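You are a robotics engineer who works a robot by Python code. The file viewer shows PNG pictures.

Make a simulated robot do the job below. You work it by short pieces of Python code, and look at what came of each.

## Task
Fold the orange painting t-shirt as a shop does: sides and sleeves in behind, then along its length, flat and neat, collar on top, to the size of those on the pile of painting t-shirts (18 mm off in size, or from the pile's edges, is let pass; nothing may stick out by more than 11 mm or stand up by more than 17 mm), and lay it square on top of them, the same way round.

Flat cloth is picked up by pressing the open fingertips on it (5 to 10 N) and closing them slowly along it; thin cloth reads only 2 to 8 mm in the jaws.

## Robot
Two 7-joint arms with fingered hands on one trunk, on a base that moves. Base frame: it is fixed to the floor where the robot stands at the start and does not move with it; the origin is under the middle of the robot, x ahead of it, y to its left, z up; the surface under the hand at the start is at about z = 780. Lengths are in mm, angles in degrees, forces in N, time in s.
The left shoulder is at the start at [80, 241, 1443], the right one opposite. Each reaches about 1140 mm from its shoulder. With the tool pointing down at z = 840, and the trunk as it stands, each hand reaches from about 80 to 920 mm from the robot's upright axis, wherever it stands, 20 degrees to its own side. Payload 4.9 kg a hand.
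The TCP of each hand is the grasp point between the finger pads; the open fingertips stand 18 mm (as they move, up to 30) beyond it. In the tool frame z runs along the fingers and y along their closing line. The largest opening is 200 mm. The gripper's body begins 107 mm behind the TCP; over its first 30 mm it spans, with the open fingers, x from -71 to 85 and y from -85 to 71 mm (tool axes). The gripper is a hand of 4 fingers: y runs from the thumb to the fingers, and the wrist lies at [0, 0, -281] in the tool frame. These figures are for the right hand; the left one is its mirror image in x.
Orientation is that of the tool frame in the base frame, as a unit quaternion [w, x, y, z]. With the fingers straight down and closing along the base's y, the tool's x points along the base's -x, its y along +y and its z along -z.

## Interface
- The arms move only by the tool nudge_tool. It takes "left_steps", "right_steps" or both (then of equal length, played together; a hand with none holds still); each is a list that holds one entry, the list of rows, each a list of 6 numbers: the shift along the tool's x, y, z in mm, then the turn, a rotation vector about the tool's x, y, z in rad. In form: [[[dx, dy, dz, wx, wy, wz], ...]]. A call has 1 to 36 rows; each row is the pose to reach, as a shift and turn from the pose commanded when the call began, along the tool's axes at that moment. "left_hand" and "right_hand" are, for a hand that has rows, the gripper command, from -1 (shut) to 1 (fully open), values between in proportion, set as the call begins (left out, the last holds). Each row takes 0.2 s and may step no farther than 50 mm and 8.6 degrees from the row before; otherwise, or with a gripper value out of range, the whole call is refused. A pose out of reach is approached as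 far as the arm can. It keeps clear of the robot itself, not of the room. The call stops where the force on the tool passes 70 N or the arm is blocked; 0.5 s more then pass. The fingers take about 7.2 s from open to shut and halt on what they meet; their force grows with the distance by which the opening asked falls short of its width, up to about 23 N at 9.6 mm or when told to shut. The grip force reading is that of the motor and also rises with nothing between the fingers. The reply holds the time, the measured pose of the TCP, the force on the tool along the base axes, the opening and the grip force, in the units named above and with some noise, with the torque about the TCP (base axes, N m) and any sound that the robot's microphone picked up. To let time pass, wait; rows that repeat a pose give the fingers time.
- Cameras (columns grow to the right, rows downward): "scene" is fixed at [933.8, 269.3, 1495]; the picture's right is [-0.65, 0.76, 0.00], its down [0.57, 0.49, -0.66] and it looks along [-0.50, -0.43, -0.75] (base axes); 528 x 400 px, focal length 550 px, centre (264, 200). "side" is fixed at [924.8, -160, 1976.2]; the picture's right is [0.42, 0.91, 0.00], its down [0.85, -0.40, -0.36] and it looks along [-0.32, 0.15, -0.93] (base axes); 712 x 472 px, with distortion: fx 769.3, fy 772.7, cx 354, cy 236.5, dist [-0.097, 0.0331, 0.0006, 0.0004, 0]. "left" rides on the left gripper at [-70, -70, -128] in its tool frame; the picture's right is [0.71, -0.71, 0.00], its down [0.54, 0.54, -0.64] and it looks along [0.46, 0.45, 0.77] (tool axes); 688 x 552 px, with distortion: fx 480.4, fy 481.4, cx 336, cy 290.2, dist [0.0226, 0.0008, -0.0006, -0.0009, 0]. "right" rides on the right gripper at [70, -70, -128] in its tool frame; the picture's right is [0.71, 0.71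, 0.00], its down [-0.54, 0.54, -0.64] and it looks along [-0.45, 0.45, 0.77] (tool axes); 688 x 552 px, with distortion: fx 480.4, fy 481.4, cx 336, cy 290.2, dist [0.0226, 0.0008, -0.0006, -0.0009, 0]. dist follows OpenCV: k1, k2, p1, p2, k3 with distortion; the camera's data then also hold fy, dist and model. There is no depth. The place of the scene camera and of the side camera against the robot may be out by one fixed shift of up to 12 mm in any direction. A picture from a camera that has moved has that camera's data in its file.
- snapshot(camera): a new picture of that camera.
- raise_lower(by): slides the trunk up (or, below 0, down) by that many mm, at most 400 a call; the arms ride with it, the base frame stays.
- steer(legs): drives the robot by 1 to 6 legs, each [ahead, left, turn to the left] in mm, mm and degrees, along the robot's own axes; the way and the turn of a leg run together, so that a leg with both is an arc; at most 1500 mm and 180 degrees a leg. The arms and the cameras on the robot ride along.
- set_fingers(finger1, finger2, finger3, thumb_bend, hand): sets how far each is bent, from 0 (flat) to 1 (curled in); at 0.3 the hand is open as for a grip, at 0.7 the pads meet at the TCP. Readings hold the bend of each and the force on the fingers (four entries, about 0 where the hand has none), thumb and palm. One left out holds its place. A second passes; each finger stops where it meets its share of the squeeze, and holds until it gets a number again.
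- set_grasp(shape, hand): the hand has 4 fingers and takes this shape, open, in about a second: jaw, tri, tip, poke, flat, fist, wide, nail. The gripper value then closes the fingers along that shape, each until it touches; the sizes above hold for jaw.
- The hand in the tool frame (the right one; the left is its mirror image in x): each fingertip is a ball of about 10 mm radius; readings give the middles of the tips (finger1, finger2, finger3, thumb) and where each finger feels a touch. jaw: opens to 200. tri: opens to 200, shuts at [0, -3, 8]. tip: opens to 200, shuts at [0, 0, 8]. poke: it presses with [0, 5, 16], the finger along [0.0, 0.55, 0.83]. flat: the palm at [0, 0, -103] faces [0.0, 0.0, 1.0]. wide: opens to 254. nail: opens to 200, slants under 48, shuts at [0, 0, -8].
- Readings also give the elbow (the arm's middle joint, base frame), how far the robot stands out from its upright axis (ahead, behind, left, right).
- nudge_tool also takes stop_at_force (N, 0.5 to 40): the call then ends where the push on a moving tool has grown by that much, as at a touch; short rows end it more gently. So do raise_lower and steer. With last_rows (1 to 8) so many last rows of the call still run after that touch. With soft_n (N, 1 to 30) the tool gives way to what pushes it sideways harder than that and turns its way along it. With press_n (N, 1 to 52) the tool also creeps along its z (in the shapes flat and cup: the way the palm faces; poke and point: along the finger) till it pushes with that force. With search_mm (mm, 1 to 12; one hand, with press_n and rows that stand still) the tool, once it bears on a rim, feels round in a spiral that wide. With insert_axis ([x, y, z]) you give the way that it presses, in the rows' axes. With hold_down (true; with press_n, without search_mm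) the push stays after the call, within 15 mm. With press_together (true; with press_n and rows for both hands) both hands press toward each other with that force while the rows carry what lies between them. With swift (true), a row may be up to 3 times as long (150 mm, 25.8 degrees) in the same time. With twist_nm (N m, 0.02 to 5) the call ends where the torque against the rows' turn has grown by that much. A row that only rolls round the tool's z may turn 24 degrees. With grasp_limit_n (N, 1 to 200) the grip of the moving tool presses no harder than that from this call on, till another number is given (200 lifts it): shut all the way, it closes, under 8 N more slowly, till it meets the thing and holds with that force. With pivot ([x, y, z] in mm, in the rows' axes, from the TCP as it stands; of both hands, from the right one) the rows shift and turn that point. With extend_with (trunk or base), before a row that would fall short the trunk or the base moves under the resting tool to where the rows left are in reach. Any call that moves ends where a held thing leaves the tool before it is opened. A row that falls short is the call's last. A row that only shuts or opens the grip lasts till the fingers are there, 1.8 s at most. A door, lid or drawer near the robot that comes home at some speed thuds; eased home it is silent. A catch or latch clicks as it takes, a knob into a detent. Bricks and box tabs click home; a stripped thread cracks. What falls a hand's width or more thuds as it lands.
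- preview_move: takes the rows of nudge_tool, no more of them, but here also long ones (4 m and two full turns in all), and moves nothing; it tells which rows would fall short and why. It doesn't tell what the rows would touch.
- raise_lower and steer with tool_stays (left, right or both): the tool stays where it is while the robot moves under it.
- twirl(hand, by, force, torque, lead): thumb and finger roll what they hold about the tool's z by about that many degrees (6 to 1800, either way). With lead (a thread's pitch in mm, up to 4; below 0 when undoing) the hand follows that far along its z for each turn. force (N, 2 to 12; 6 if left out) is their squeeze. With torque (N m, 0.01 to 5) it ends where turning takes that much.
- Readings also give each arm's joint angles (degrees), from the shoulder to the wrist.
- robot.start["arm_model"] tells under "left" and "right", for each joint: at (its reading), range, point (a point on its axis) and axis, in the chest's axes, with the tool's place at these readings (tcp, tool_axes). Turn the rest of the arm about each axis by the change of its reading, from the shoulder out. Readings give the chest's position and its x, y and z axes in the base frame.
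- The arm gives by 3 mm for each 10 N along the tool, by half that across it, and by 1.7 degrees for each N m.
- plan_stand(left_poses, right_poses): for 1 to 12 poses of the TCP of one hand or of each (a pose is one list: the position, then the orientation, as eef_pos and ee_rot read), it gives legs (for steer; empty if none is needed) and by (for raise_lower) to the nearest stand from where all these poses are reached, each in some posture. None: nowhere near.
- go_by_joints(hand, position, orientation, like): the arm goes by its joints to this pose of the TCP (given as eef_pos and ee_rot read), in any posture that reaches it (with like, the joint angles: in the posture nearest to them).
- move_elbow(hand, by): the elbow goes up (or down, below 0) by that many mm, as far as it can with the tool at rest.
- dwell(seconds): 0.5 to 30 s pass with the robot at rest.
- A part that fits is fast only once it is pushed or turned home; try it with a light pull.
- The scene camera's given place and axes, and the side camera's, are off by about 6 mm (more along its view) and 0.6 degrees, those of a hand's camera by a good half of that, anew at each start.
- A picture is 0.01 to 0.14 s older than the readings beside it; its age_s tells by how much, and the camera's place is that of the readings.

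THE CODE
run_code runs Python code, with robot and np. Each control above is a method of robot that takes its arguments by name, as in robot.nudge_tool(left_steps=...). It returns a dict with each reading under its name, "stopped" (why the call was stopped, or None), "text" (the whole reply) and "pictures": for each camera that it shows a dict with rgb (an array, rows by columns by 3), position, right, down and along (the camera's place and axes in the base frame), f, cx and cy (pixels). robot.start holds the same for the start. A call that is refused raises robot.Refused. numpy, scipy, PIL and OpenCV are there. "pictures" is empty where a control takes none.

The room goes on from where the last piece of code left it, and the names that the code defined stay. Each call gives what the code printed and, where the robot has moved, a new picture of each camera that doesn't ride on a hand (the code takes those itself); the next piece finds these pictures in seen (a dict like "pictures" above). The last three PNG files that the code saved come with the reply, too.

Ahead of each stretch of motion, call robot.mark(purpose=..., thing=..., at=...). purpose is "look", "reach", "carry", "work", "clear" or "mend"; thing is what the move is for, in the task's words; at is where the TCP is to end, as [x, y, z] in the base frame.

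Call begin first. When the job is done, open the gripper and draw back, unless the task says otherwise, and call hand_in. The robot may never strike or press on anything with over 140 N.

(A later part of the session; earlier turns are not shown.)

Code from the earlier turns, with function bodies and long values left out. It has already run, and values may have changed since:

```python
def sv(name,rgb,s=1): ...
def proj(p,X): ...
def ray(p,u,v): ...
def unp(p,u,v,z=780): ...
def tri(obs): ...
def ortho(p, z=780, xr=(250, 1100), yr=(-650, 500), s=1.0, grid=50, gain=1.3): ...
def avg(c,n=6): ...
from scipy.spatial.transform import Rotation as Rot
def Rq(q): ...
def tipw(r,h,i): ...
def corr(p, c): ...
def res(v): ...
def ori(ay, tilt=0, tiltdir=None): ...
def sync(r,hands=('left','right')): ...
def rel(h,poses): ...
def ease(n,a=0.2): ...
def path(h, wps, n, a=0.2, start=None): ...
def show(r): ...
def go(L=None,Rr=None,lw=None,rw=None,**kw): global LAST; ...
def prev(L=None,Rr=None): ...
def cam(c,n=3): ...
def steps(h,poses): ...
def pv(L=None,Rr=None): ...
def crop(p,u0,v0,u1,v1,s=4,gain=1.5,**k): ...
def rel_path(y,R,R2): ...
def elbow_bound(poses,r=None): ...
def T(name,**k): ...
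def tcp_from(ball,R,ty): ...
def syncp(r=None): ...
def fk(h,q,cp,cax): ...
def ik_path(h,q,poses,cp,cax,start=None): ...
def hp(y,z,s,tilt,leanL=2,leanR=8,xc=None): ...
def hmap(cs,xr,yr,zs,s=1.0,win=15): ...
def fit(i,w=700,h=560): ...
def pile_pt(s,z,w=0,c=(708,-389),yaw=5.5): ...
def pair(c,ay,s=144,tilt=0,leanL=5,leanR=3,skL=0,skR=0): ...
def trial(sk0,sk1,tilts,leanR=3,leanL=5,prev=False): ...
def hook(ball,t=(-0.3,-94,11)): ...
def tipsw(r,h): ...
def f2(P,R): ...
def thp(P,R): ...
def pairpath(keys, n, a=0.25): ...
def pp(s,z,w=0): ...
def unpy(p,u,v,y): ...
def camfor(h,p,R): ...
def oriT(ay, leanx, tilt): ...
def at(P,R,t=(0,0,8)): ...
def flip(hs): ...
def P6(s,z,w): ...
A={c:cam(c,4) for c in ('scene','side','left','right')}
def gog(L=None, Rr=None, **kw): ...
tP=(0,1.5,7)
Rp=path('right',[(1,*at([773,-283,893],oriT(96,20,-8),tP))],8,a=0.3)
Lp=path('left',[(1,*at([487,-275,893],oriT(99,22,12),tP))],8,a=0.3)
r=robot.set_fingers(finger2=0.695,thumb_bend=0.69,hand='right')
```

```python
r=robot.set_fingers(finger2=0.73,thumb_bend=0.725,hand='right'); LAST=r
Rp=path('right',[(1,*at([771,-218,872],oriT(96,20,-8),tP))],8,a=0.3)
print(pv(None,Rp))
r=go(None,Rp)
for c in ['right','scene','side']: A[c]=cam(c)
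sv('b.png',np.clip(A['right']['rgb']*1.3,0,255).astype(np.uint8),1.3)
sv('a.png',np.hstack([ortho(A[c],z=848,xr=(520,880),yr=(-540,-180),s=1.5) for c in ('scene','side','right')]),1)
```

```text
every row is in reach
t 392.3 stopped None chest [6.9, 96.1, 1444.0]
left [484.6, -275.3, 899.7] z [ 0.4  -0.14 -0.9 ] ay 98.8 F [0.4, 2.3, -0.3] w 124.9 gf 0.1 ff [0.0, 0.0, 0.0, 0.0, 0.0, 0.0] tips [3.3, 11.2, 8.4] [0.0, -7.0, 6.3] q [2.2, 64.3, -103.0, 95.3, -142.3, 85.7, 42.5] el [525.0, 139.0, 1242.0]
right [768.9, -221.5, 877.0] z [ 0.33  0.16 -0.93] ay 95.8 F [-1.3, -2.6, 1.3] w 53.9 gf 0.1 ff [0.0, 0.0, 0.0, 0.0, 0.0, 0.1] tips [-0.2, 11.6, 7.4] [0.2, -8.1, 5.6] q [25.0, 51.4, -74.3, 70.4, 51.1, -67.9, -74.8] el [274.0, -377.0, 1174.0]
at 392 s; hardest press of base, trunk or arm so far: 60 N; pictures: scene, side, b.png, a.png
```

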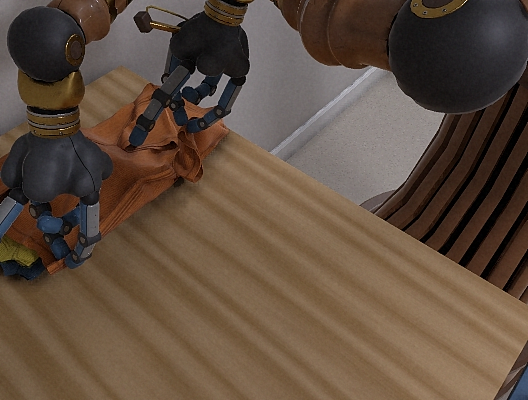

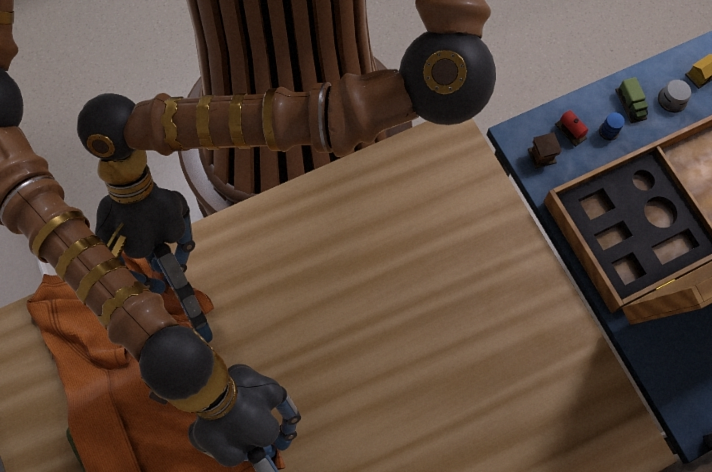

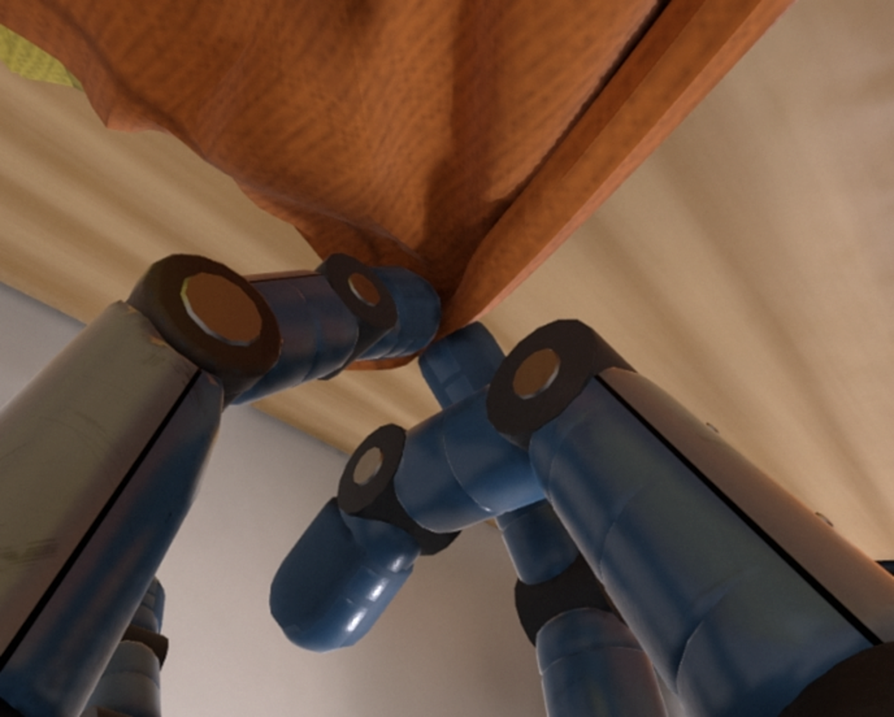

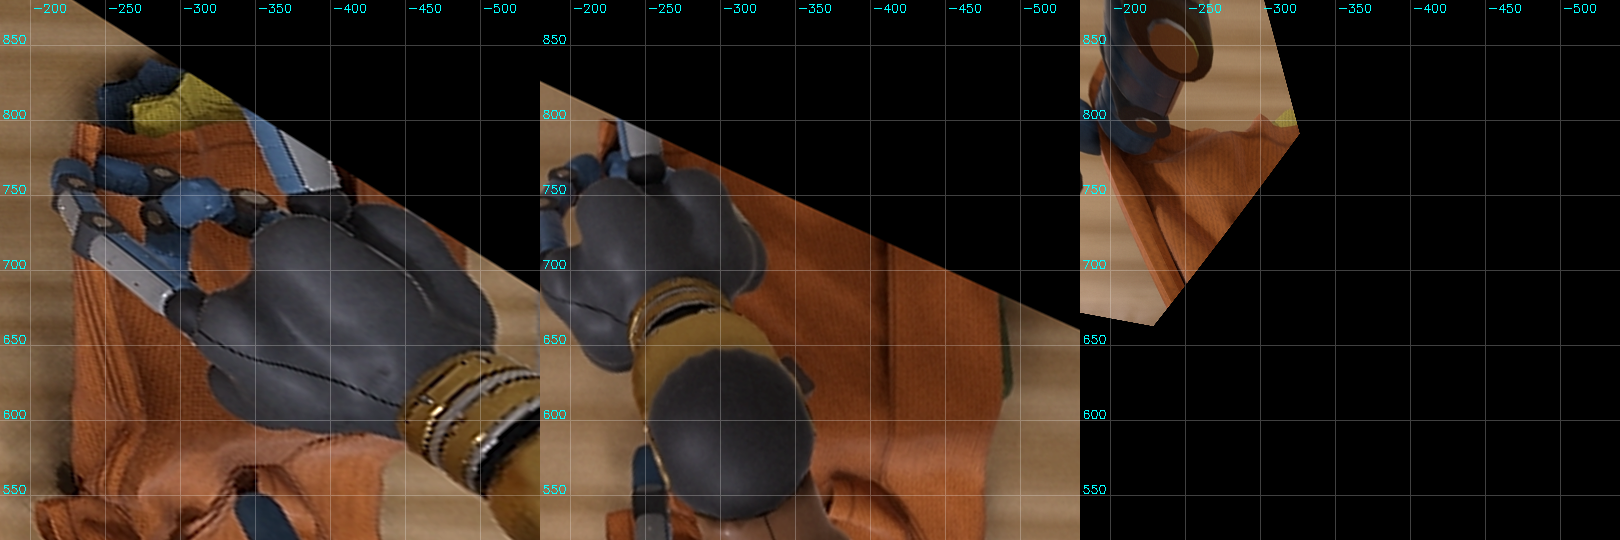

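```python
for tl in (30,36,42):
    Lp=path('left',[(0.5,*at([474,-365,893],oriT(97,22,tl*0.75),tP)),(1,*at([455,-455,828],oriT(95,22,tl),tP))],15,a=0.25)
    Rp=path('right',[(0.5,*at([772,-292,912],oriT(96,20,-8),tP)),(1,*at([774,-364,872],oriT(96,20,-6),tP))],15,a=0.25)
    print(tl,pv(Lp,Rp))
    print(ik_path('left',LAST['left_joint angles'],Lp,LAST['chest position'],LAST['chest axes'])[-1])
```

```text
30 every row is in reach
(array([ -16.,   58.,  -98.,   68., -156.,   61.,   48.]), array([ 440.,   42., 1205.]), 0)
36 every row is in reach
(array([ -13.,   56.,  -99.,   71., -164.,   58.,   53.]), array([ 446.,   62., 1191.]), 0)
42 every row is in reach
(array([ -10.,   54., -100.,   73., -172.,   55.,   59.]), array([ 447.,   82., 1176.]), 0)
at 392 s; hardest press of base, trunk or arm so far: 60 N; pictures: scene, side
```

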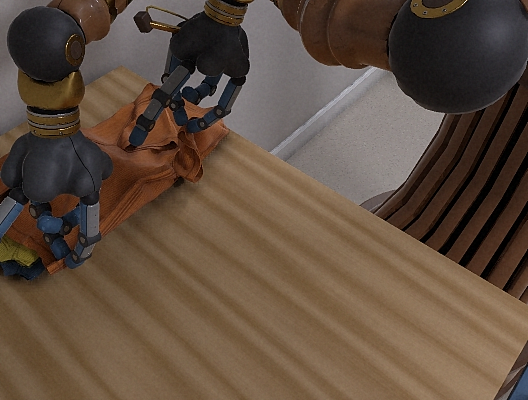

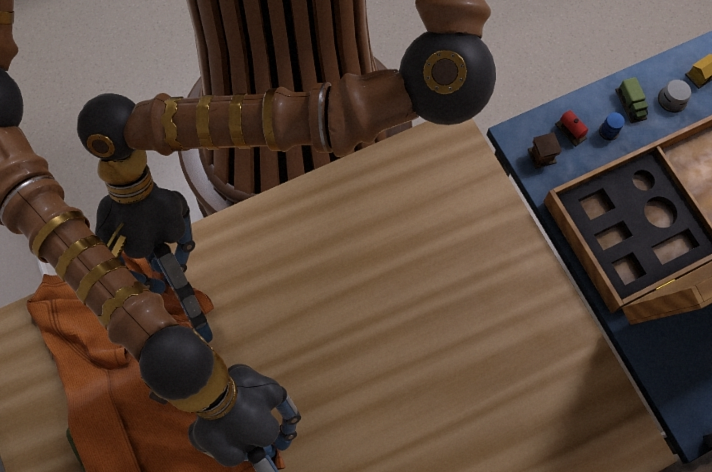

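```python
tl=30
Lp=path('left',[(0.5,*at([474,-362,893],oriT(97,22,tl*0.75),tP)),(1,*at([457,-445,835],oriT(95,22,tl),tP))],15,a=0.25)
Rp=path('right',[(0.5,*at([772,-292,912],oriT(96,20,-8),tP)),(1,*at([774,-362,872],oriT(96,20,-6),tP))],15,a=0.25)
r=go(Lp,Rp)
for c in ['right','scene','side','left']: A[c]=cam(c)
sv('b.png',np.hstack([np.clip(A['left']['rgb']*1.3,0,255).astype(np.uint8),np.clip(A['right']['rgb']*1.3,0,255).astype(np.uint8)]),1)
sv('a.png',crop(A['scene'],0,60,260,290,3.8,1.4),1)
sv('c.png',np.hstack([ortho(A['side'],z=z_,xr=(320,820),yr=(-560,-220),s=1.7) for z_ in (795,850)]),1)
```

```text
t 396.1 stopped None chest [6.4, 94.8, 1444.2]
left [454.7, -443.2, 841.6] z [ 0.42 -0.43 -0.8 ] ay 95.3 F [-0.5, 0.7, -0.5] w 124.9 gf 0.0 ff [0.1, 0.0, 0.0, 0.0, 0.0, 0.1] tips [3.3, 11.2, 8.4] [0.0, -7.0, 6.3] q [-14.3, 61.2, -102.4, 72.2, -154.4, 61.8, 51.4] el [455.0, 47.0, 1221.0]
right [772.1, -365.5, 877.9] z [ 0.33  0.13 -0.93] ay 95.8 F [-0.6, 0.0, 1.1] w 53.9 gf 0.1 ff [0.0, 0.0, 0.0, 0.1, 0.0, 0.0] tips [-0.2, 11.6, 7.4] [0.2, -8.1, 5.6] q [30.0, 54.5, -71.9, 61.1, 56.5, -66.2, -89.6] el [263.0, -413.0, 1195.1]
at 396 s; hardest press of base, trunk or arm so far: 60 N; pictures: scene, side, b.png, a.png, c.png
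```

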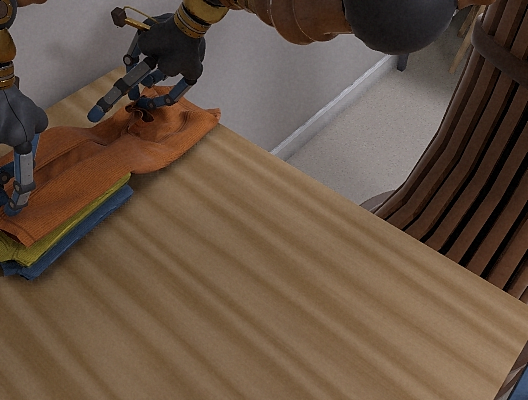

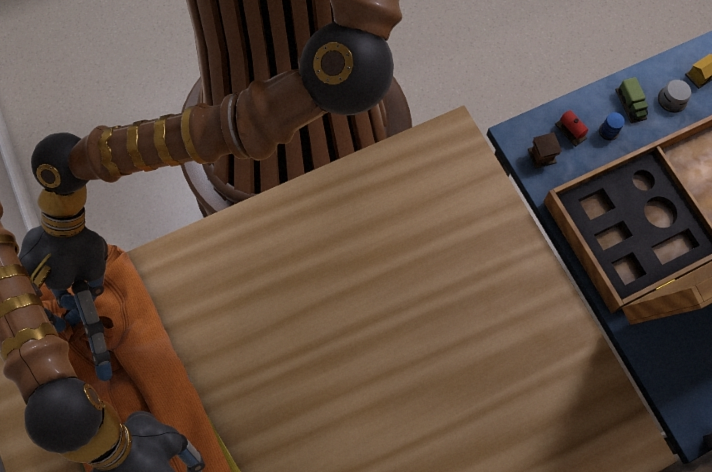

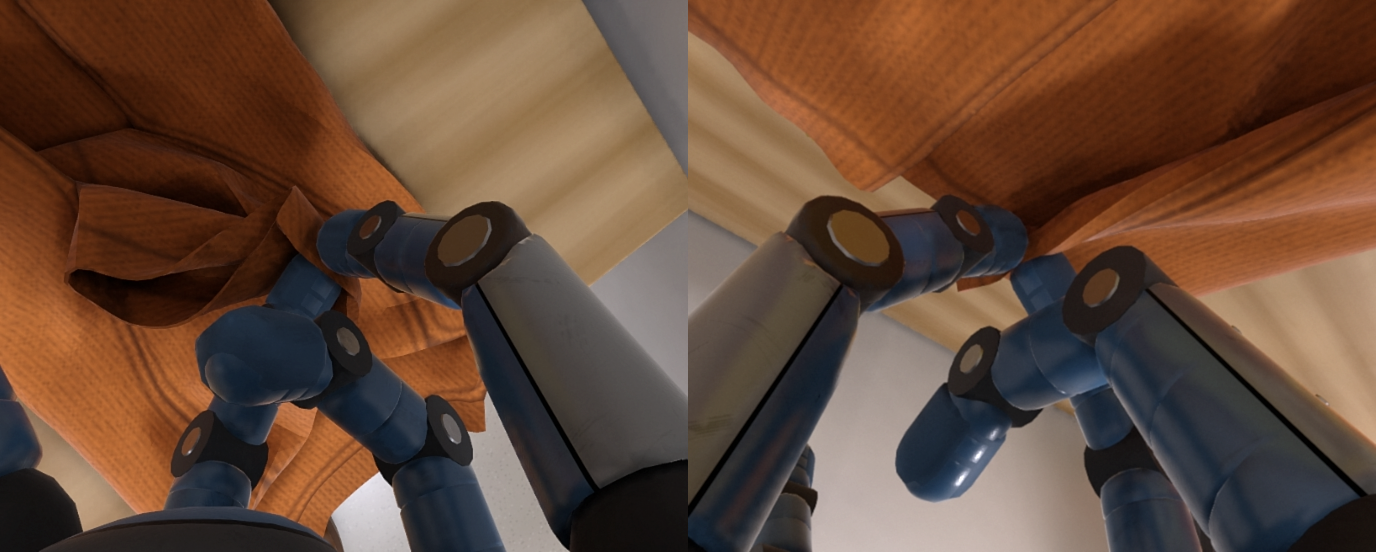

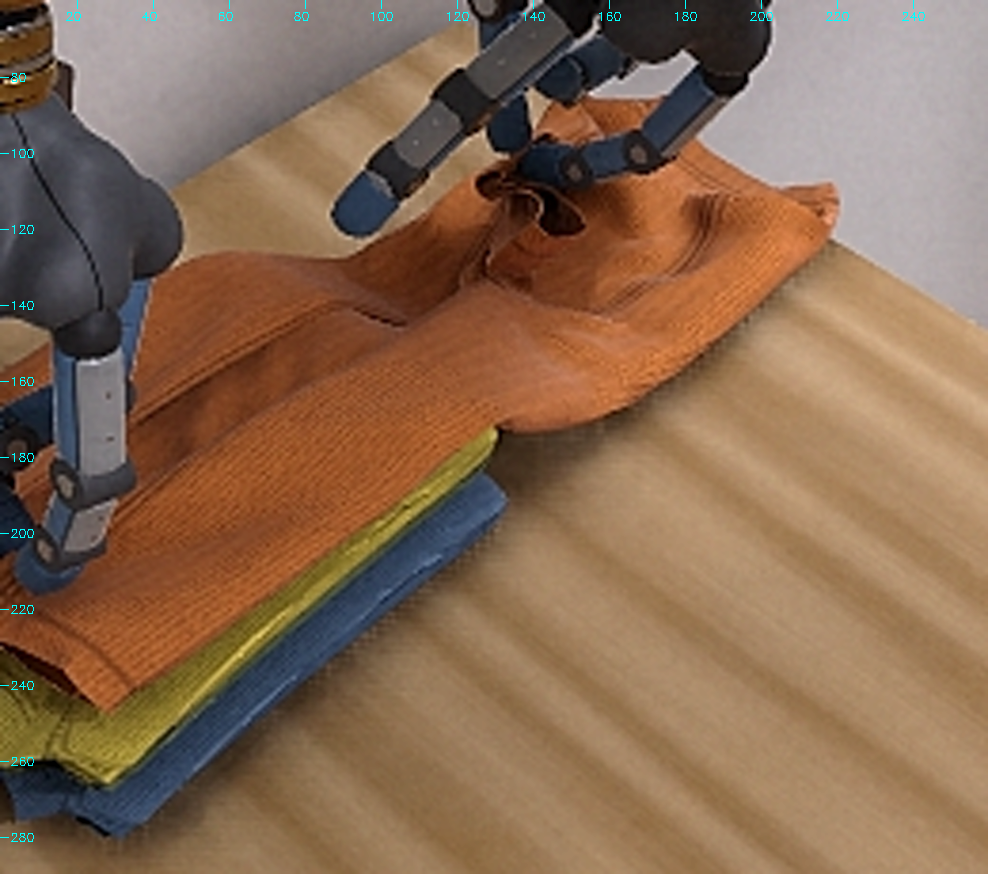

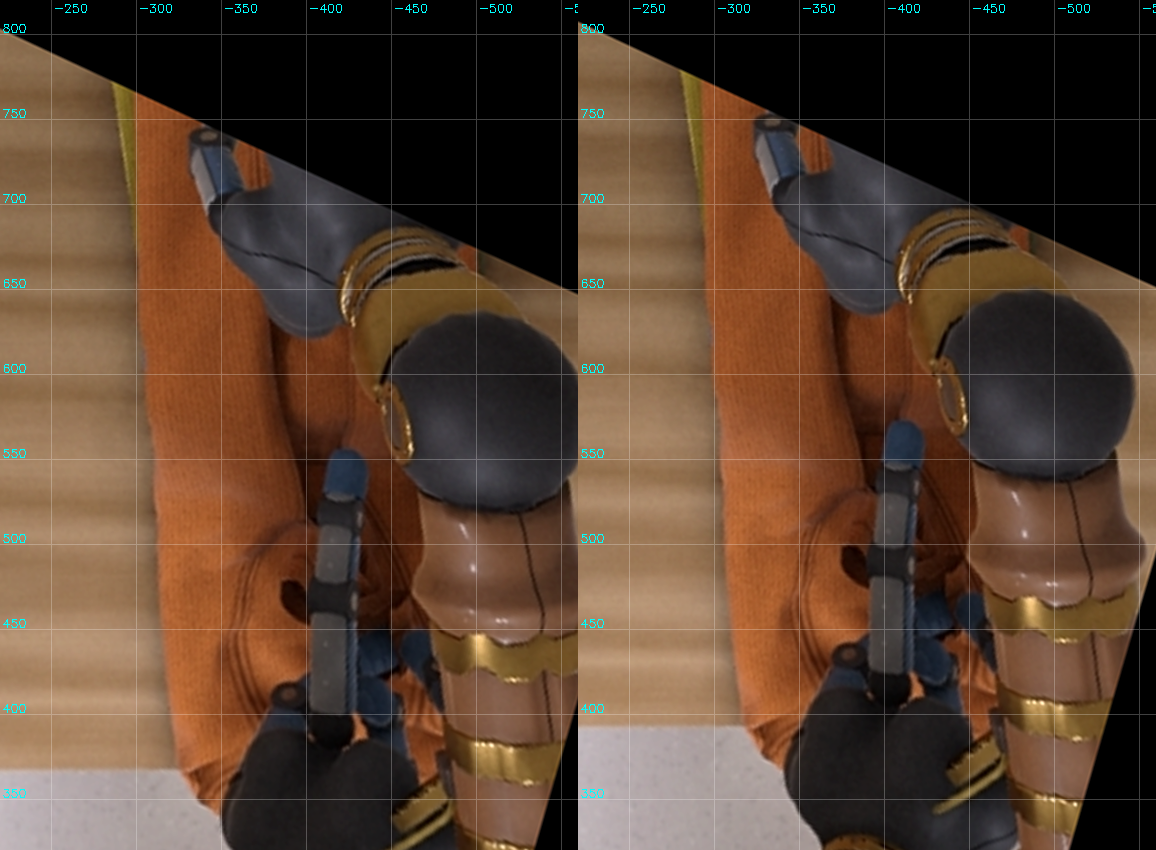

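```python
RLe=oriT(48,37,6)
Lp=path('left',[(0.5,*at([457,-447,836],oriT(72,32,19),tP)),(1,*at([458,-447,820],RLe,tP))],10,a=0.25)
Rp=path('right',[(1,*at([775,-352,864],oriT(96,20,-2),tP))],10,a=0.25)
print(pv(Lp,Rp))
print(ik_path('left',LAST['left_joint angles'],Lp,LAST['chest position'],LAST['chest axes'])[-1])
r=go(Lp,Rp)
for c in ['right','scene','side','left']: A[c]=cam(c)
sv('b.png',np.hstack([np.clip(A['left']['rgb']*1.3,0,255).astype(np.uint8),np.clip(A['right']['rgb']*1.3,0,255).astype(np.uint8)]),1)
sv('a.png',crop(A['scene'],0,60,260,290,3.8,1.4),1)
sv('c.png',np.hstack([ortho(A['side'],z=795,xr=(320,840),yr=(-560,-220),s=1.6),ortho(A['right'],z=850,xr=(320,840),yr=(-560,-220),s=1.6),ortho(A['left'],z=800,xr=(320,840),yr=(-560,-220),s=1.6)]),1)
```

```text
every row is in reach
(array([ -18.,   70., -118.,   70., -147.,   51.,   14.]), array([ 462.,   14., 1273.]), 0)
t 398.6 stopped None chest [6.5, 94.7, 1444.2]
left [454.3, -445.2, 825.9] z [ 0.39 -0.47 -0.79] ay 48.2 F [-3.0, -0.6, 0.2] w 124.9 gf 0.0 ff [0.0, 0.0, 0.0, 0.0, 0.0, 0.0] tips [3.0, 12.3, 7.4] [0.0, -7.0, 6.3] q [-17.5, 69.8, -117.0, 71.2, -148.2, 52.4, 13.9] el [463.0, 18.0, 1272.0]
right [772.8, -354.7, 870.3] z [ 0.34  0.07 -0.94] ay 95.7 F [0.4, -2.0, 0.9] w 53.9 gf 0.1 ff [0.0, 0.0, 0.0, 0.0, 0.0, 0.1] tips [-0.2, 11.6, 7.4] [0.2, -8.1, 5.6] q [29.4, 54.1, -74.0, 63.1, 51.6, -66.0, -85.6] el [264.0, -408.0, 1192.0]
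at 399 s; hardest press of base, trunk or arm so far: 60 N; pictures: scene, side, b.png, a.png, c.png
```

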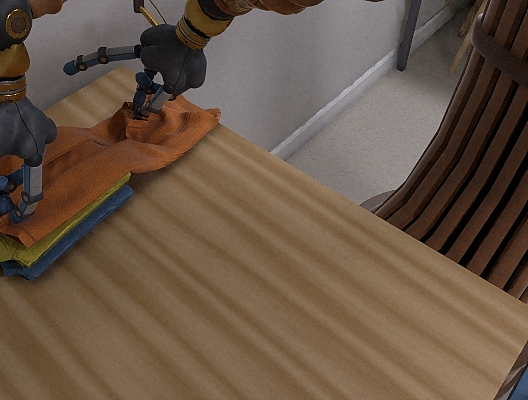

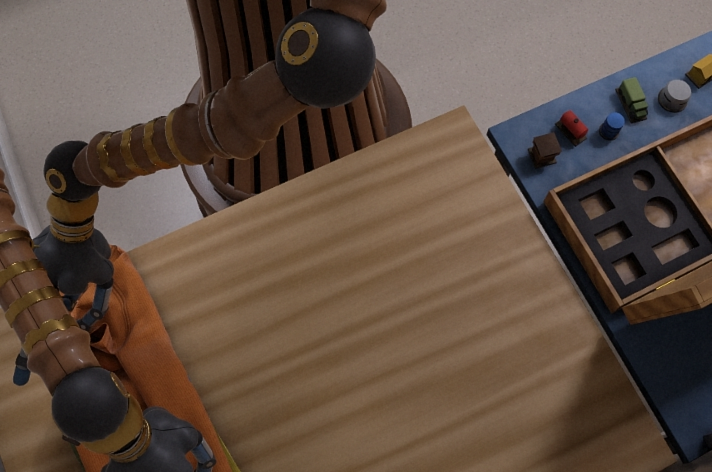

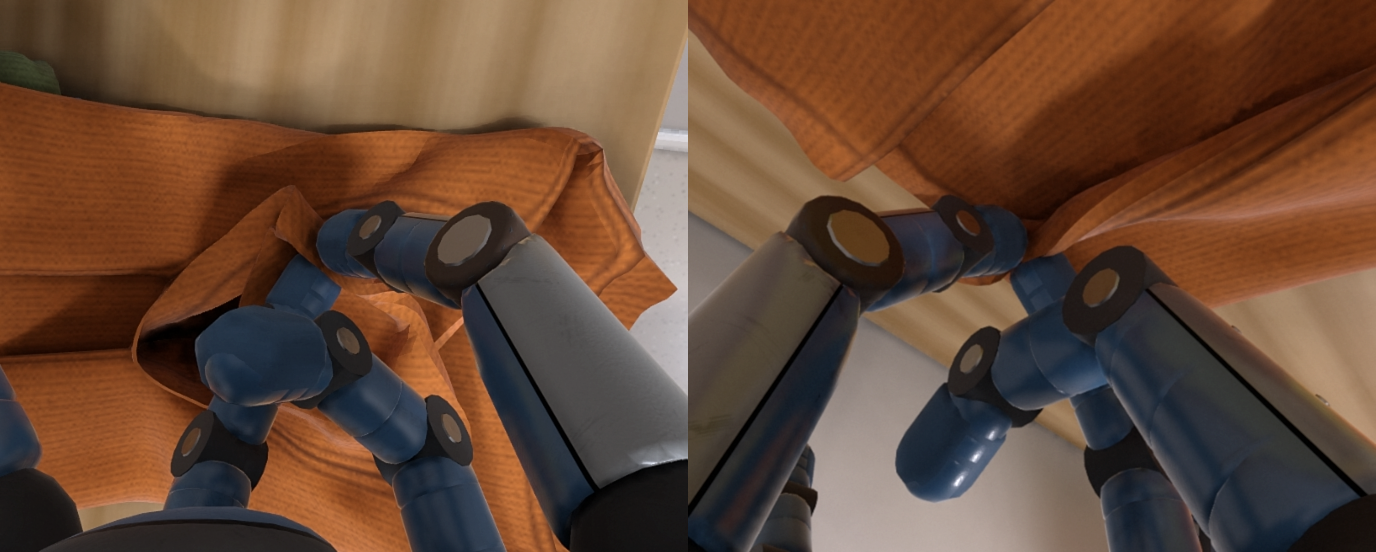

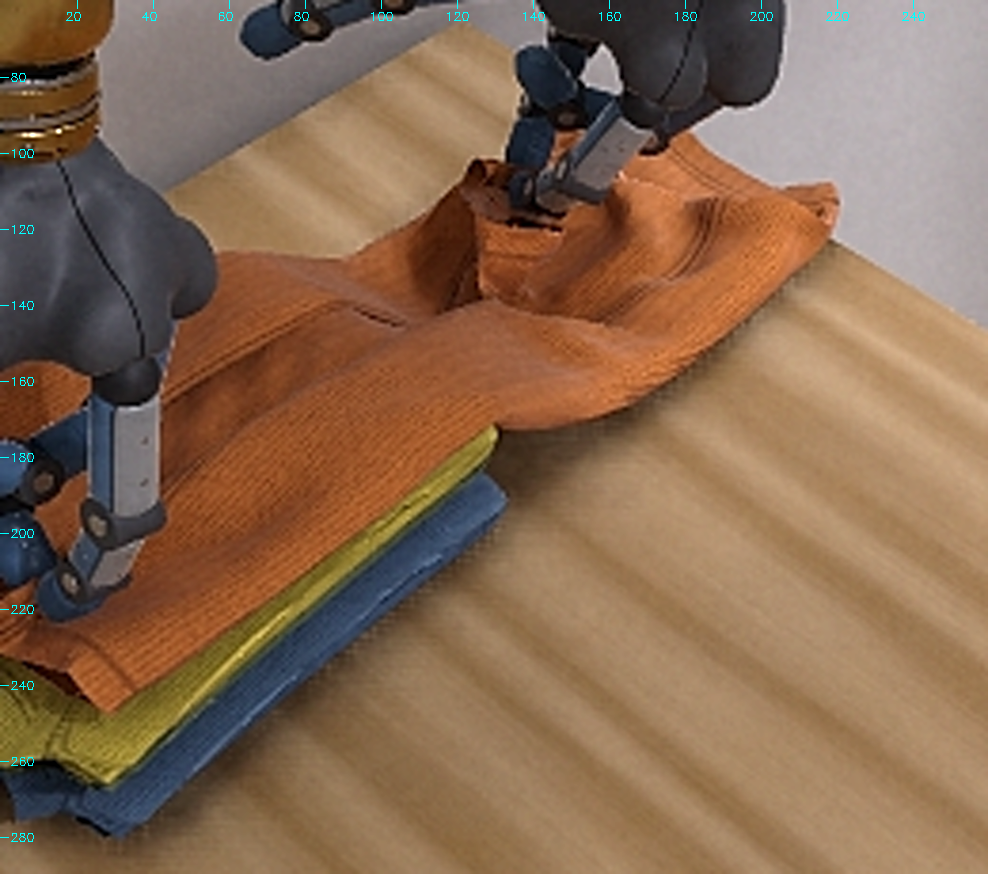

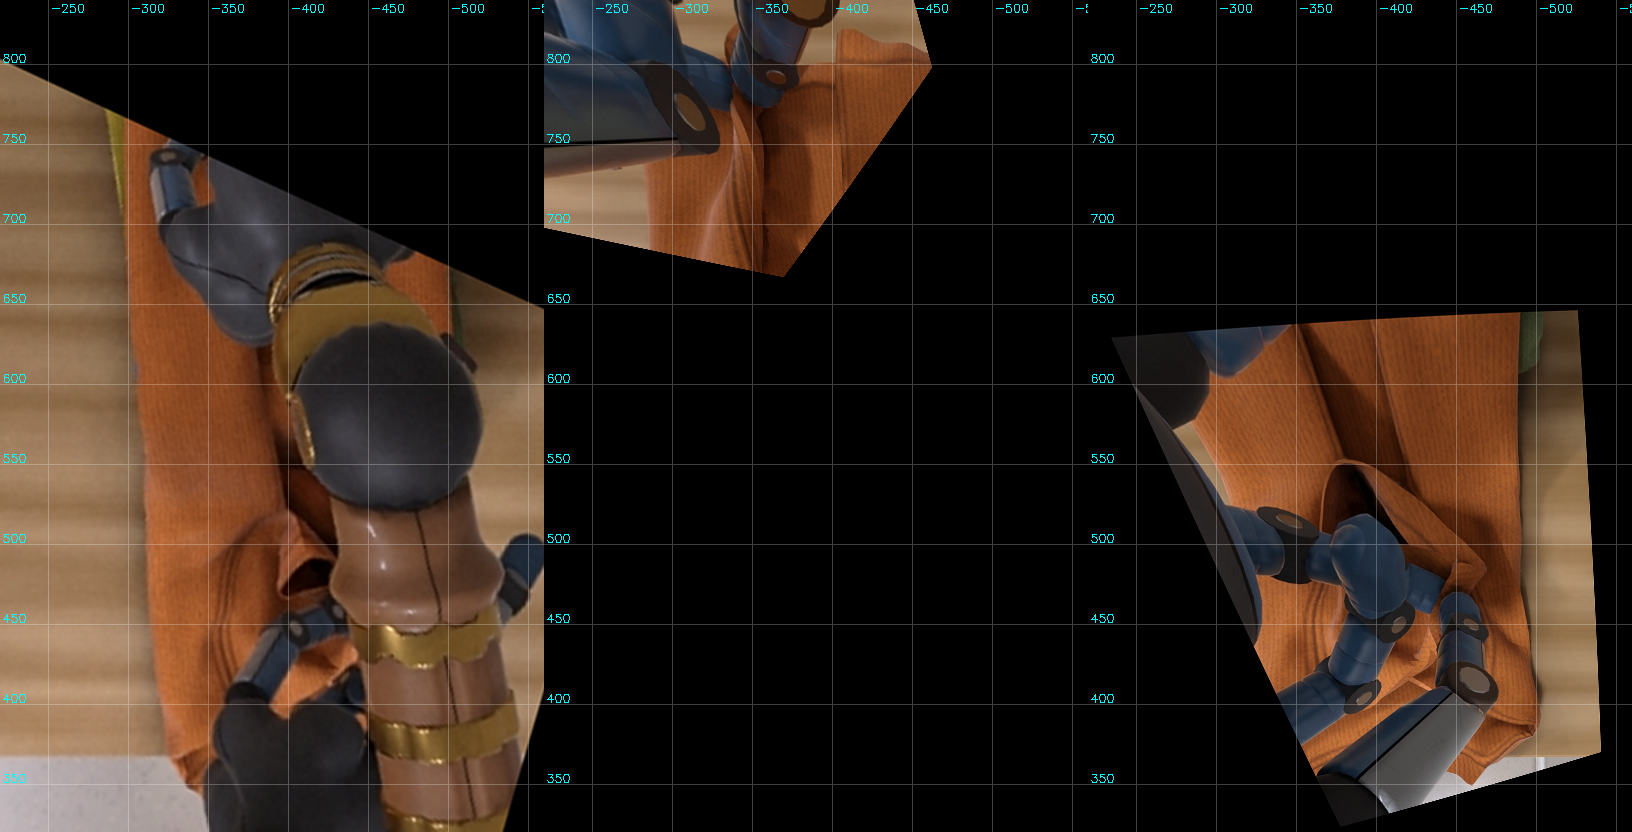

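```python
robot.mark(purpose='clear',thing='left sleeve and side of the orange t-shirt',at=[450,-430,885])
r=robot.set_fingers(finger2=0.68,thumb_bend=0.62,hand='right'); LAST=r
r=robot.set_fingers(finger2=0.68,thumb_bend=0.64,hand='left'); LAST=r
Lp=path('left',[(1,*at([440,-425,880],oriT(52,36,6),tP))],6,a=0.3)
Rp=path('right',[(1,*at([772,-372,915],oriT(96,20,0),tP))],6,a=0.3)
print(pv(Lp,Rp))
r=gog(Lp,Rp)
for c in ['right','scene','side','left']: A[c]=cam(c)
sv('b.png',np.hstack([np.clip(A['left']['rgb']*1.3,0,255).astype(np.uint8),np.clip(A['right']['rgb']*1.3,0,255).astype(np.uint8)]),1)
sv('a.png',crop(A['scene'],0,60,260,290,3.8,1.4),1)
sv('c.png',np.hstack([ortho(A['side'],z=795,xr=(320,840),yr=(-560,-220),s=1.6),ortho(A['right'],z=850,xr=(320,840),yr=(-560,-220),s=1.6),ortho(A['left'],z=800,xr=(320,840),yr=(-560,-220),s=1.6)]),1)
```

```text
every row is in reach
t 403.3 stopped None chest [6.5, 94.7, 1445.2]
left [436.4, -423.3, 885.8] z [ 0.41 -0.43 -0.8 ] ay 52.0 F [-1.3, -0.4, -0.6] w 126.3 gf 0.0 ff [0.0, 0.0, 0.0, 0.0, 0.0, 0.0] tips [0.2, 14.2, 7.8] [-0.4, -20.7, 6.1] q [-14.6, 74.4, -115.6, 82.6, -145.5, 61.8, 17.9] el [487.0, 27.0, 1308.0]
right [770.0, -374.3, 921.0] z [ 0.34  0.04 -0.94] ay 95.8 F [-0.1, -0.3, -0.6] w 58.1 gf 0.0 ff [0.0, 0.0, 0.1, 0.0, 0.0, 0.1] tips [-0.1, 15.1, 8.7] [-0.5, -28.1, 5.9] q [32.4, 57.1, -74.9, 68.7, 51.7, -70.1, -83.7] el [258.1, -431.0, 1211.0]
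at 403 s; hardest press of base, trunk or arm so far: 60 N; pictures: scene, side, b.png, a.png, c.png
```

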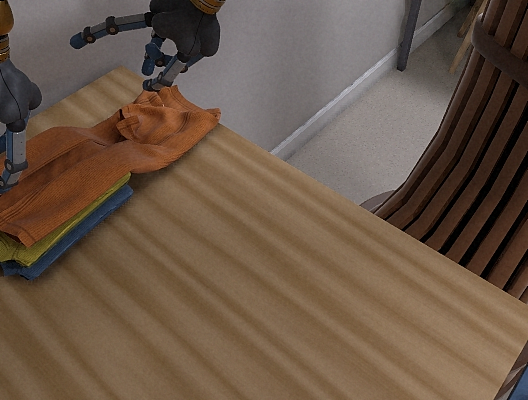

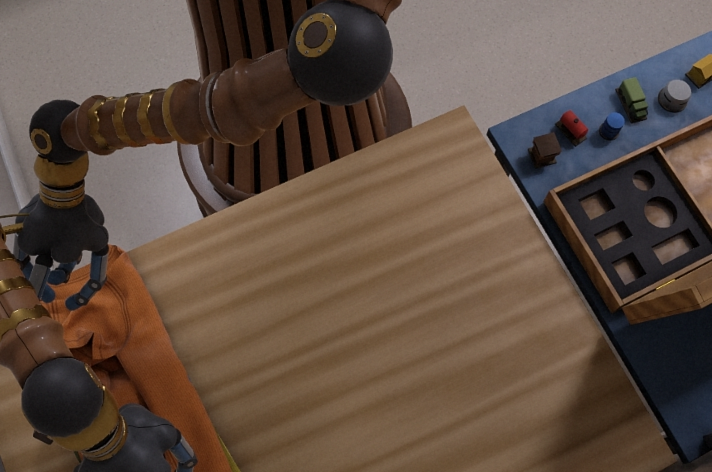

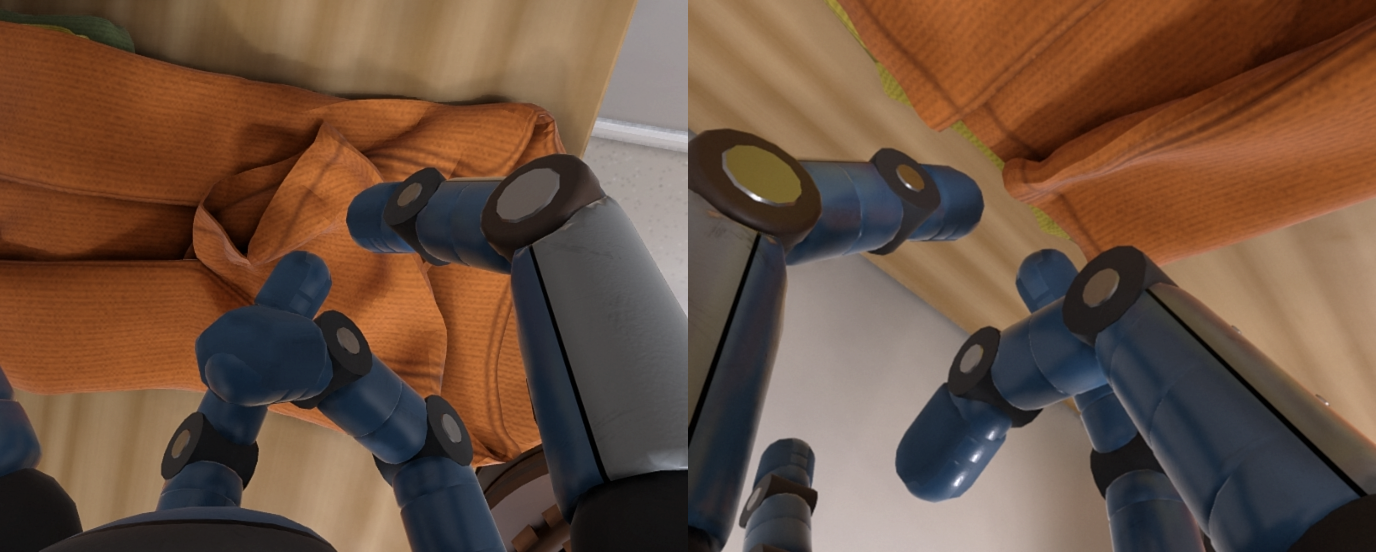

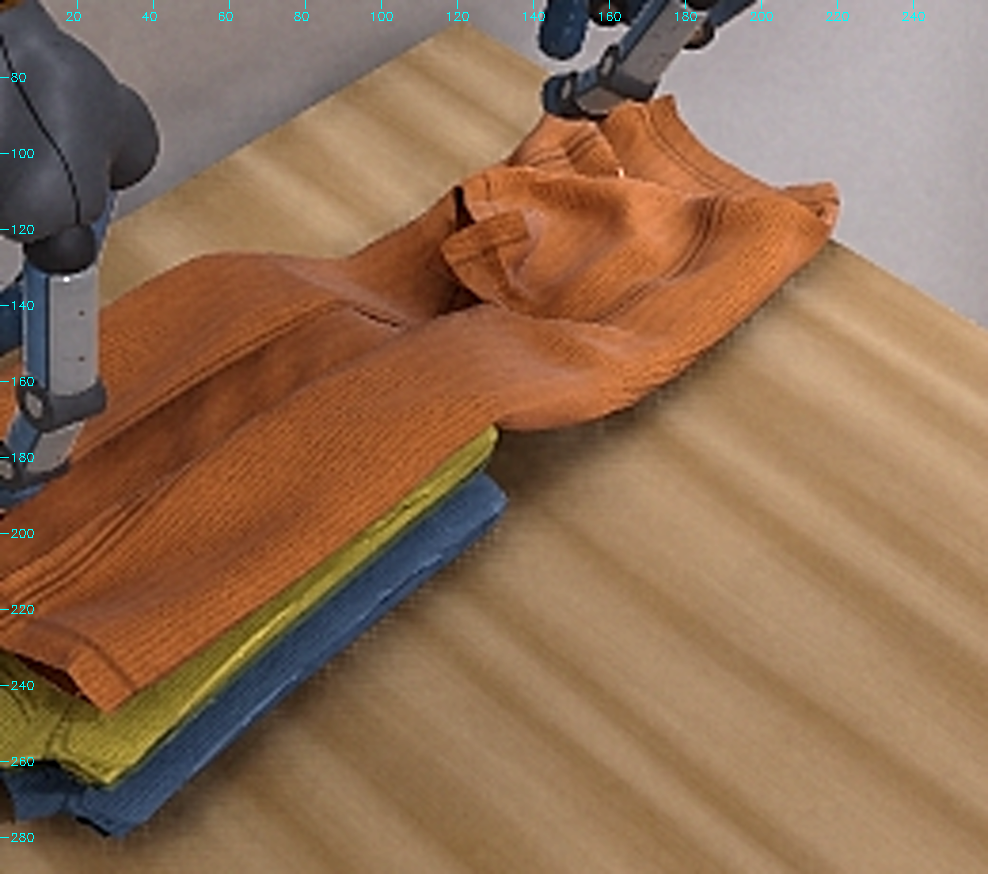

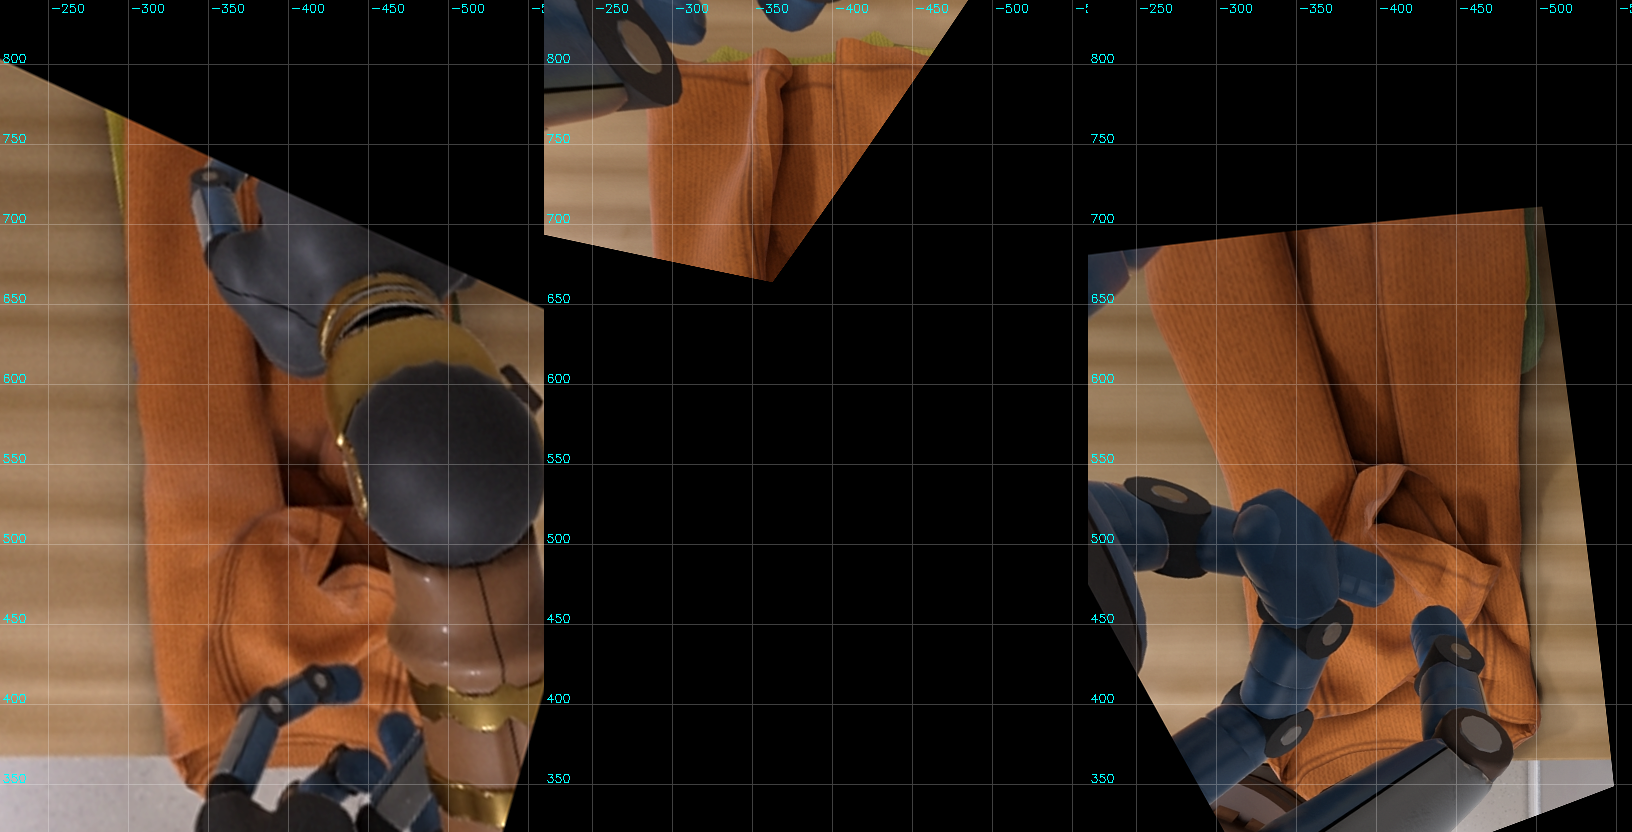

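```python
sv('a.png',crop(A['scene'],105,85,185,155,11,1.5,step=10),1)
sv('b.png',crop(A['left'],160,90,460,340,3,1.5,step=20),1)
sv('c.png',crop(A['side'],50,290,140,380,9,1.6,step=10),1)
```

```text
at 403 s; hardest press of base, trunk or arm so far: 60 N; pictures: a.png, b.png, c.png
```

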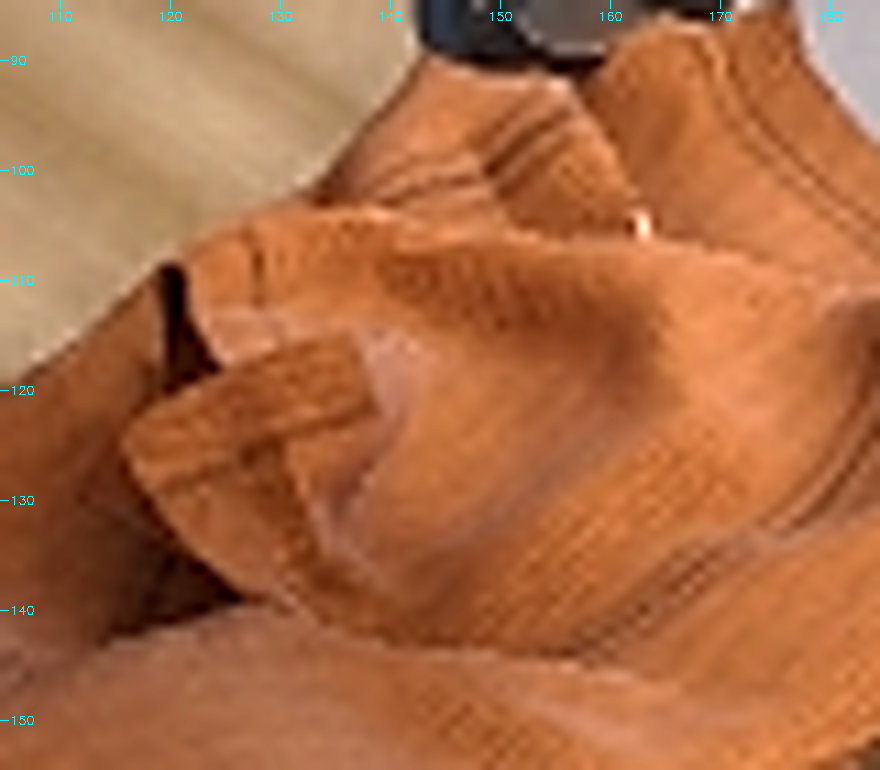

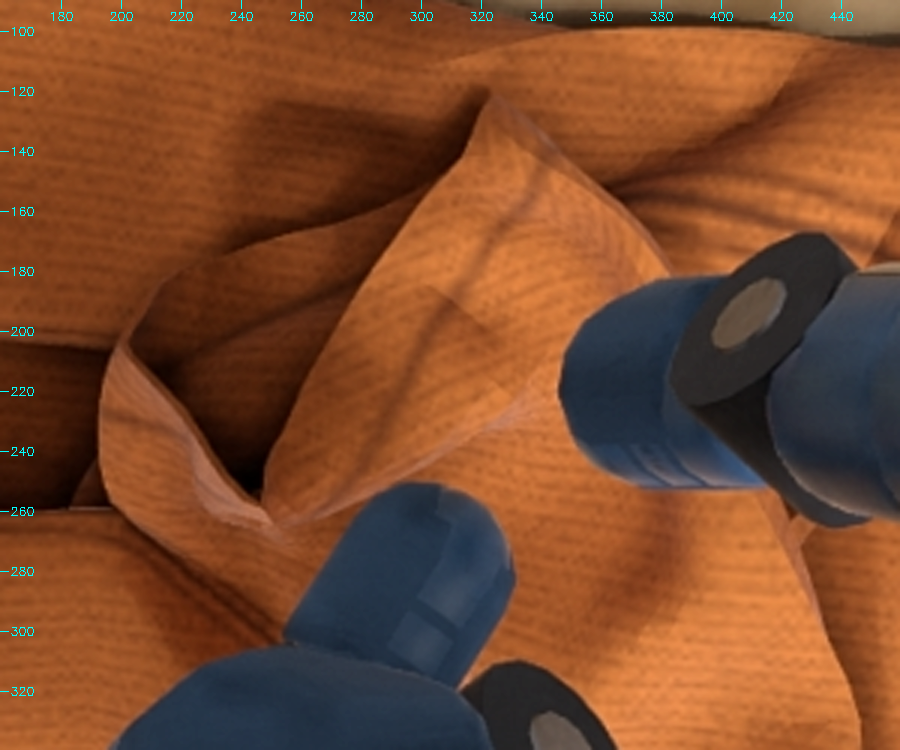

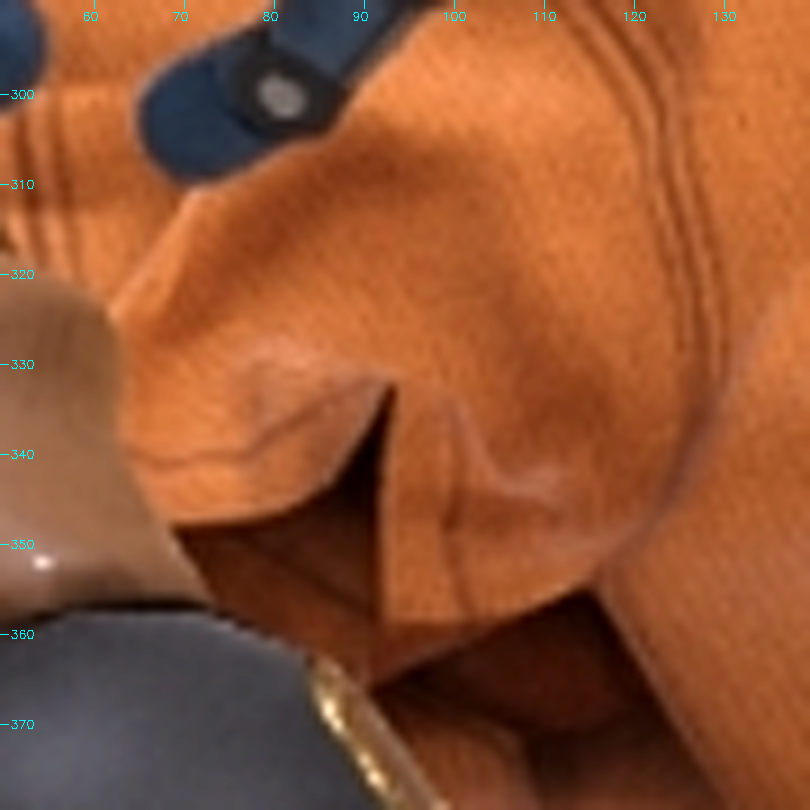

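```python
T('V top',scene=(136,115.5),left=(248,256),side=(93,332))
T('inner corner',scene=(116,124.5),left=(200,205),side=(92,358.5))
T('outer corner',scene=(121.5,108.5),left=(324,120))
print(unp(A['left'],324,120,810))
```

```text
V top [ 491.  -408.6  839.4] [[0.3, -0.3], [-0.2, -1.3], [0.4, 0.2]]
inner corner [ 526.5 -424.5  832. ] [[0.2, -0.1], [-0.6, -2.8], [0.7, -0.3]]
outer corner [ 478.9 -475.4  812.1] [[-0.9, -0.2], [1.8, 3.1]]
[ 481.08076762 -476.76944118  810.        ]
at 403 s; hardest press of base, trunk or arm so far: 60 N; pictures: none, as the robot has not moved
```

```python
RD=oriT(40,14,0)
tS=(0,0,8)
Rp=path('right',[(1,*at([697,-394,895],RD,tS))],16,a=0.25)
(Lh,Rh)=pair([372,-410,870],4,s=140,tilt=0,leanL=6,leanR=3)
Lp=path('left',[(0.3,*at([425,-385,895],oriT(90,25,14),tP)),(0.65,*at([395,-335,890],oriT(140,8,10),tP)),(1,Lh[0]+np.array([0,15,0]),Lh[1])],22,a=0.2)
Rp=Rp+[Rp[-1]]*6
print(pv(Lp,Rp))
print(ik_path('left',LAST['left_joint angles'],Lp,LAST['chest position'],LAST['chest axes'])[-1])
print(ik_path('right',LAST['right_joint angles'],Rp,LAST['chest position'],LAST['chest axes'])[-1])
print(Lh,Rh)
```

```text
left hand would fall short: row 13, 22 (row 13: the arm would meet the other arm; short by 4.0 mm and 4.0 degrees; the last pose is in reach with the 
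(array([-42.,  71., -92.,  24., -96.,  77., -88.]), array([ 320.,  -95., 1295.]), 12)
(array([ 32.,  51., -71.,  75.,  35., -88., -26.]), array([ 243., -412., 1172.]), 0)
(array([ 376.94128546, -480.66367422,  877.95617516]), array([[-6.93743405e-02,  9.97564050e-01, -7.29153700e-03],
       [ 9.92099290e-01,  6.97564737e-02,  1.04273837e-01],
       [ 1.04528463e-01, -2.95109357e-18, -9.94521895e-01]])) (array([ 367.08784066, -339.75284873,  877.98903628]), array([[-6.96608749e-02,  9.97564050e-01,  3.65077176e-03],
       [ 9.96196923e-01,  6.97564737e-02, -5.22084685e-02],
       [-5.23359562e-02, -3.33982130e-18, -9.98629535e-01]]))
at 403 s; hardest press of base, trunk or arm so far: 60 N; pictures: scene, side
```

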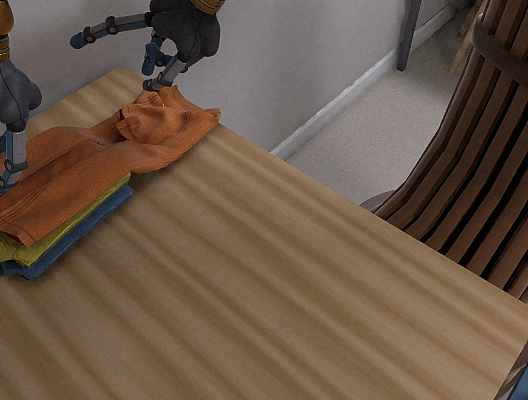

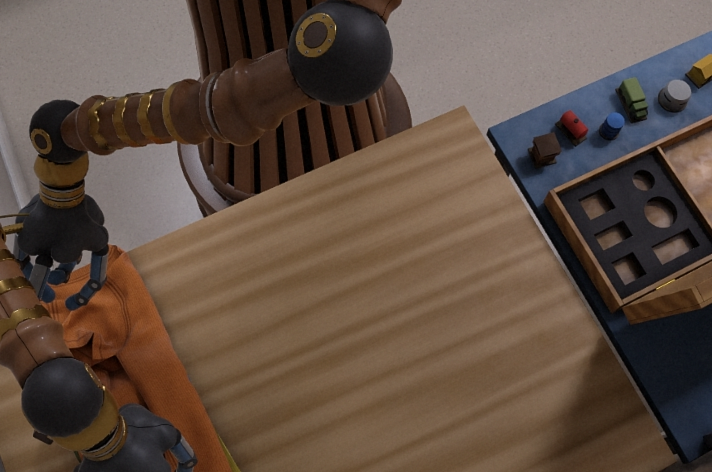

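```python
def pair2(c,yaw,s=140,tilt=0,leanL=6,leanR=3,skL=0,skR=0,tL=(0,1.5,7),tR_=(0,1.5,7)):
    a=np.radians(yaw); l=np.array([-np.sin(a),np.cos(a),0])
    Tt=Rot.from_rotvec(-np.radians(tilt)*l).as_matrix()
    RL=Tt@ori(180+yaw+skL,leanL,yaw-90); RR=Tt@ori(yaw+skR,leanR,yaw+90)
    c=np.asarray(c,float)
    return at(c+l*s/2,RL,tL),at(c-l*s/2,RR,tR_)
(Lh,Rh)=pair2([385,-410,870],4,s=140)
print(Lh[0],Rh[0])
Lp=path('left',[(0.3,*at([425,-375,895],oriT(90,25,16),tP)),(0.65,*at([400,-320,885],oriT(140,8,12),tP)),(1,Lh[0]+np.array([5,35,0]),ori(184,8,-86))],22,a=0.2)
print(pv(Lp,Rp))
print(ik_path('left',LAST['left_joint angles'],Lp,LAST['chest position'],LAST['chest axes'])[-1])
```

```text
[ 381.56235215 -339.33596491  876.96165327] [ 388.41216249 -480.29957751  876.99040674]
every row is in reach
(array([  -0.,   47.,  -82.,   89., -136.,   88.,  108.]), array([ 454.,  143., 1145.]), 0)
at 403 s; hardest press of base, trunk or arm so far: 60 N; pictures: scene, side
```

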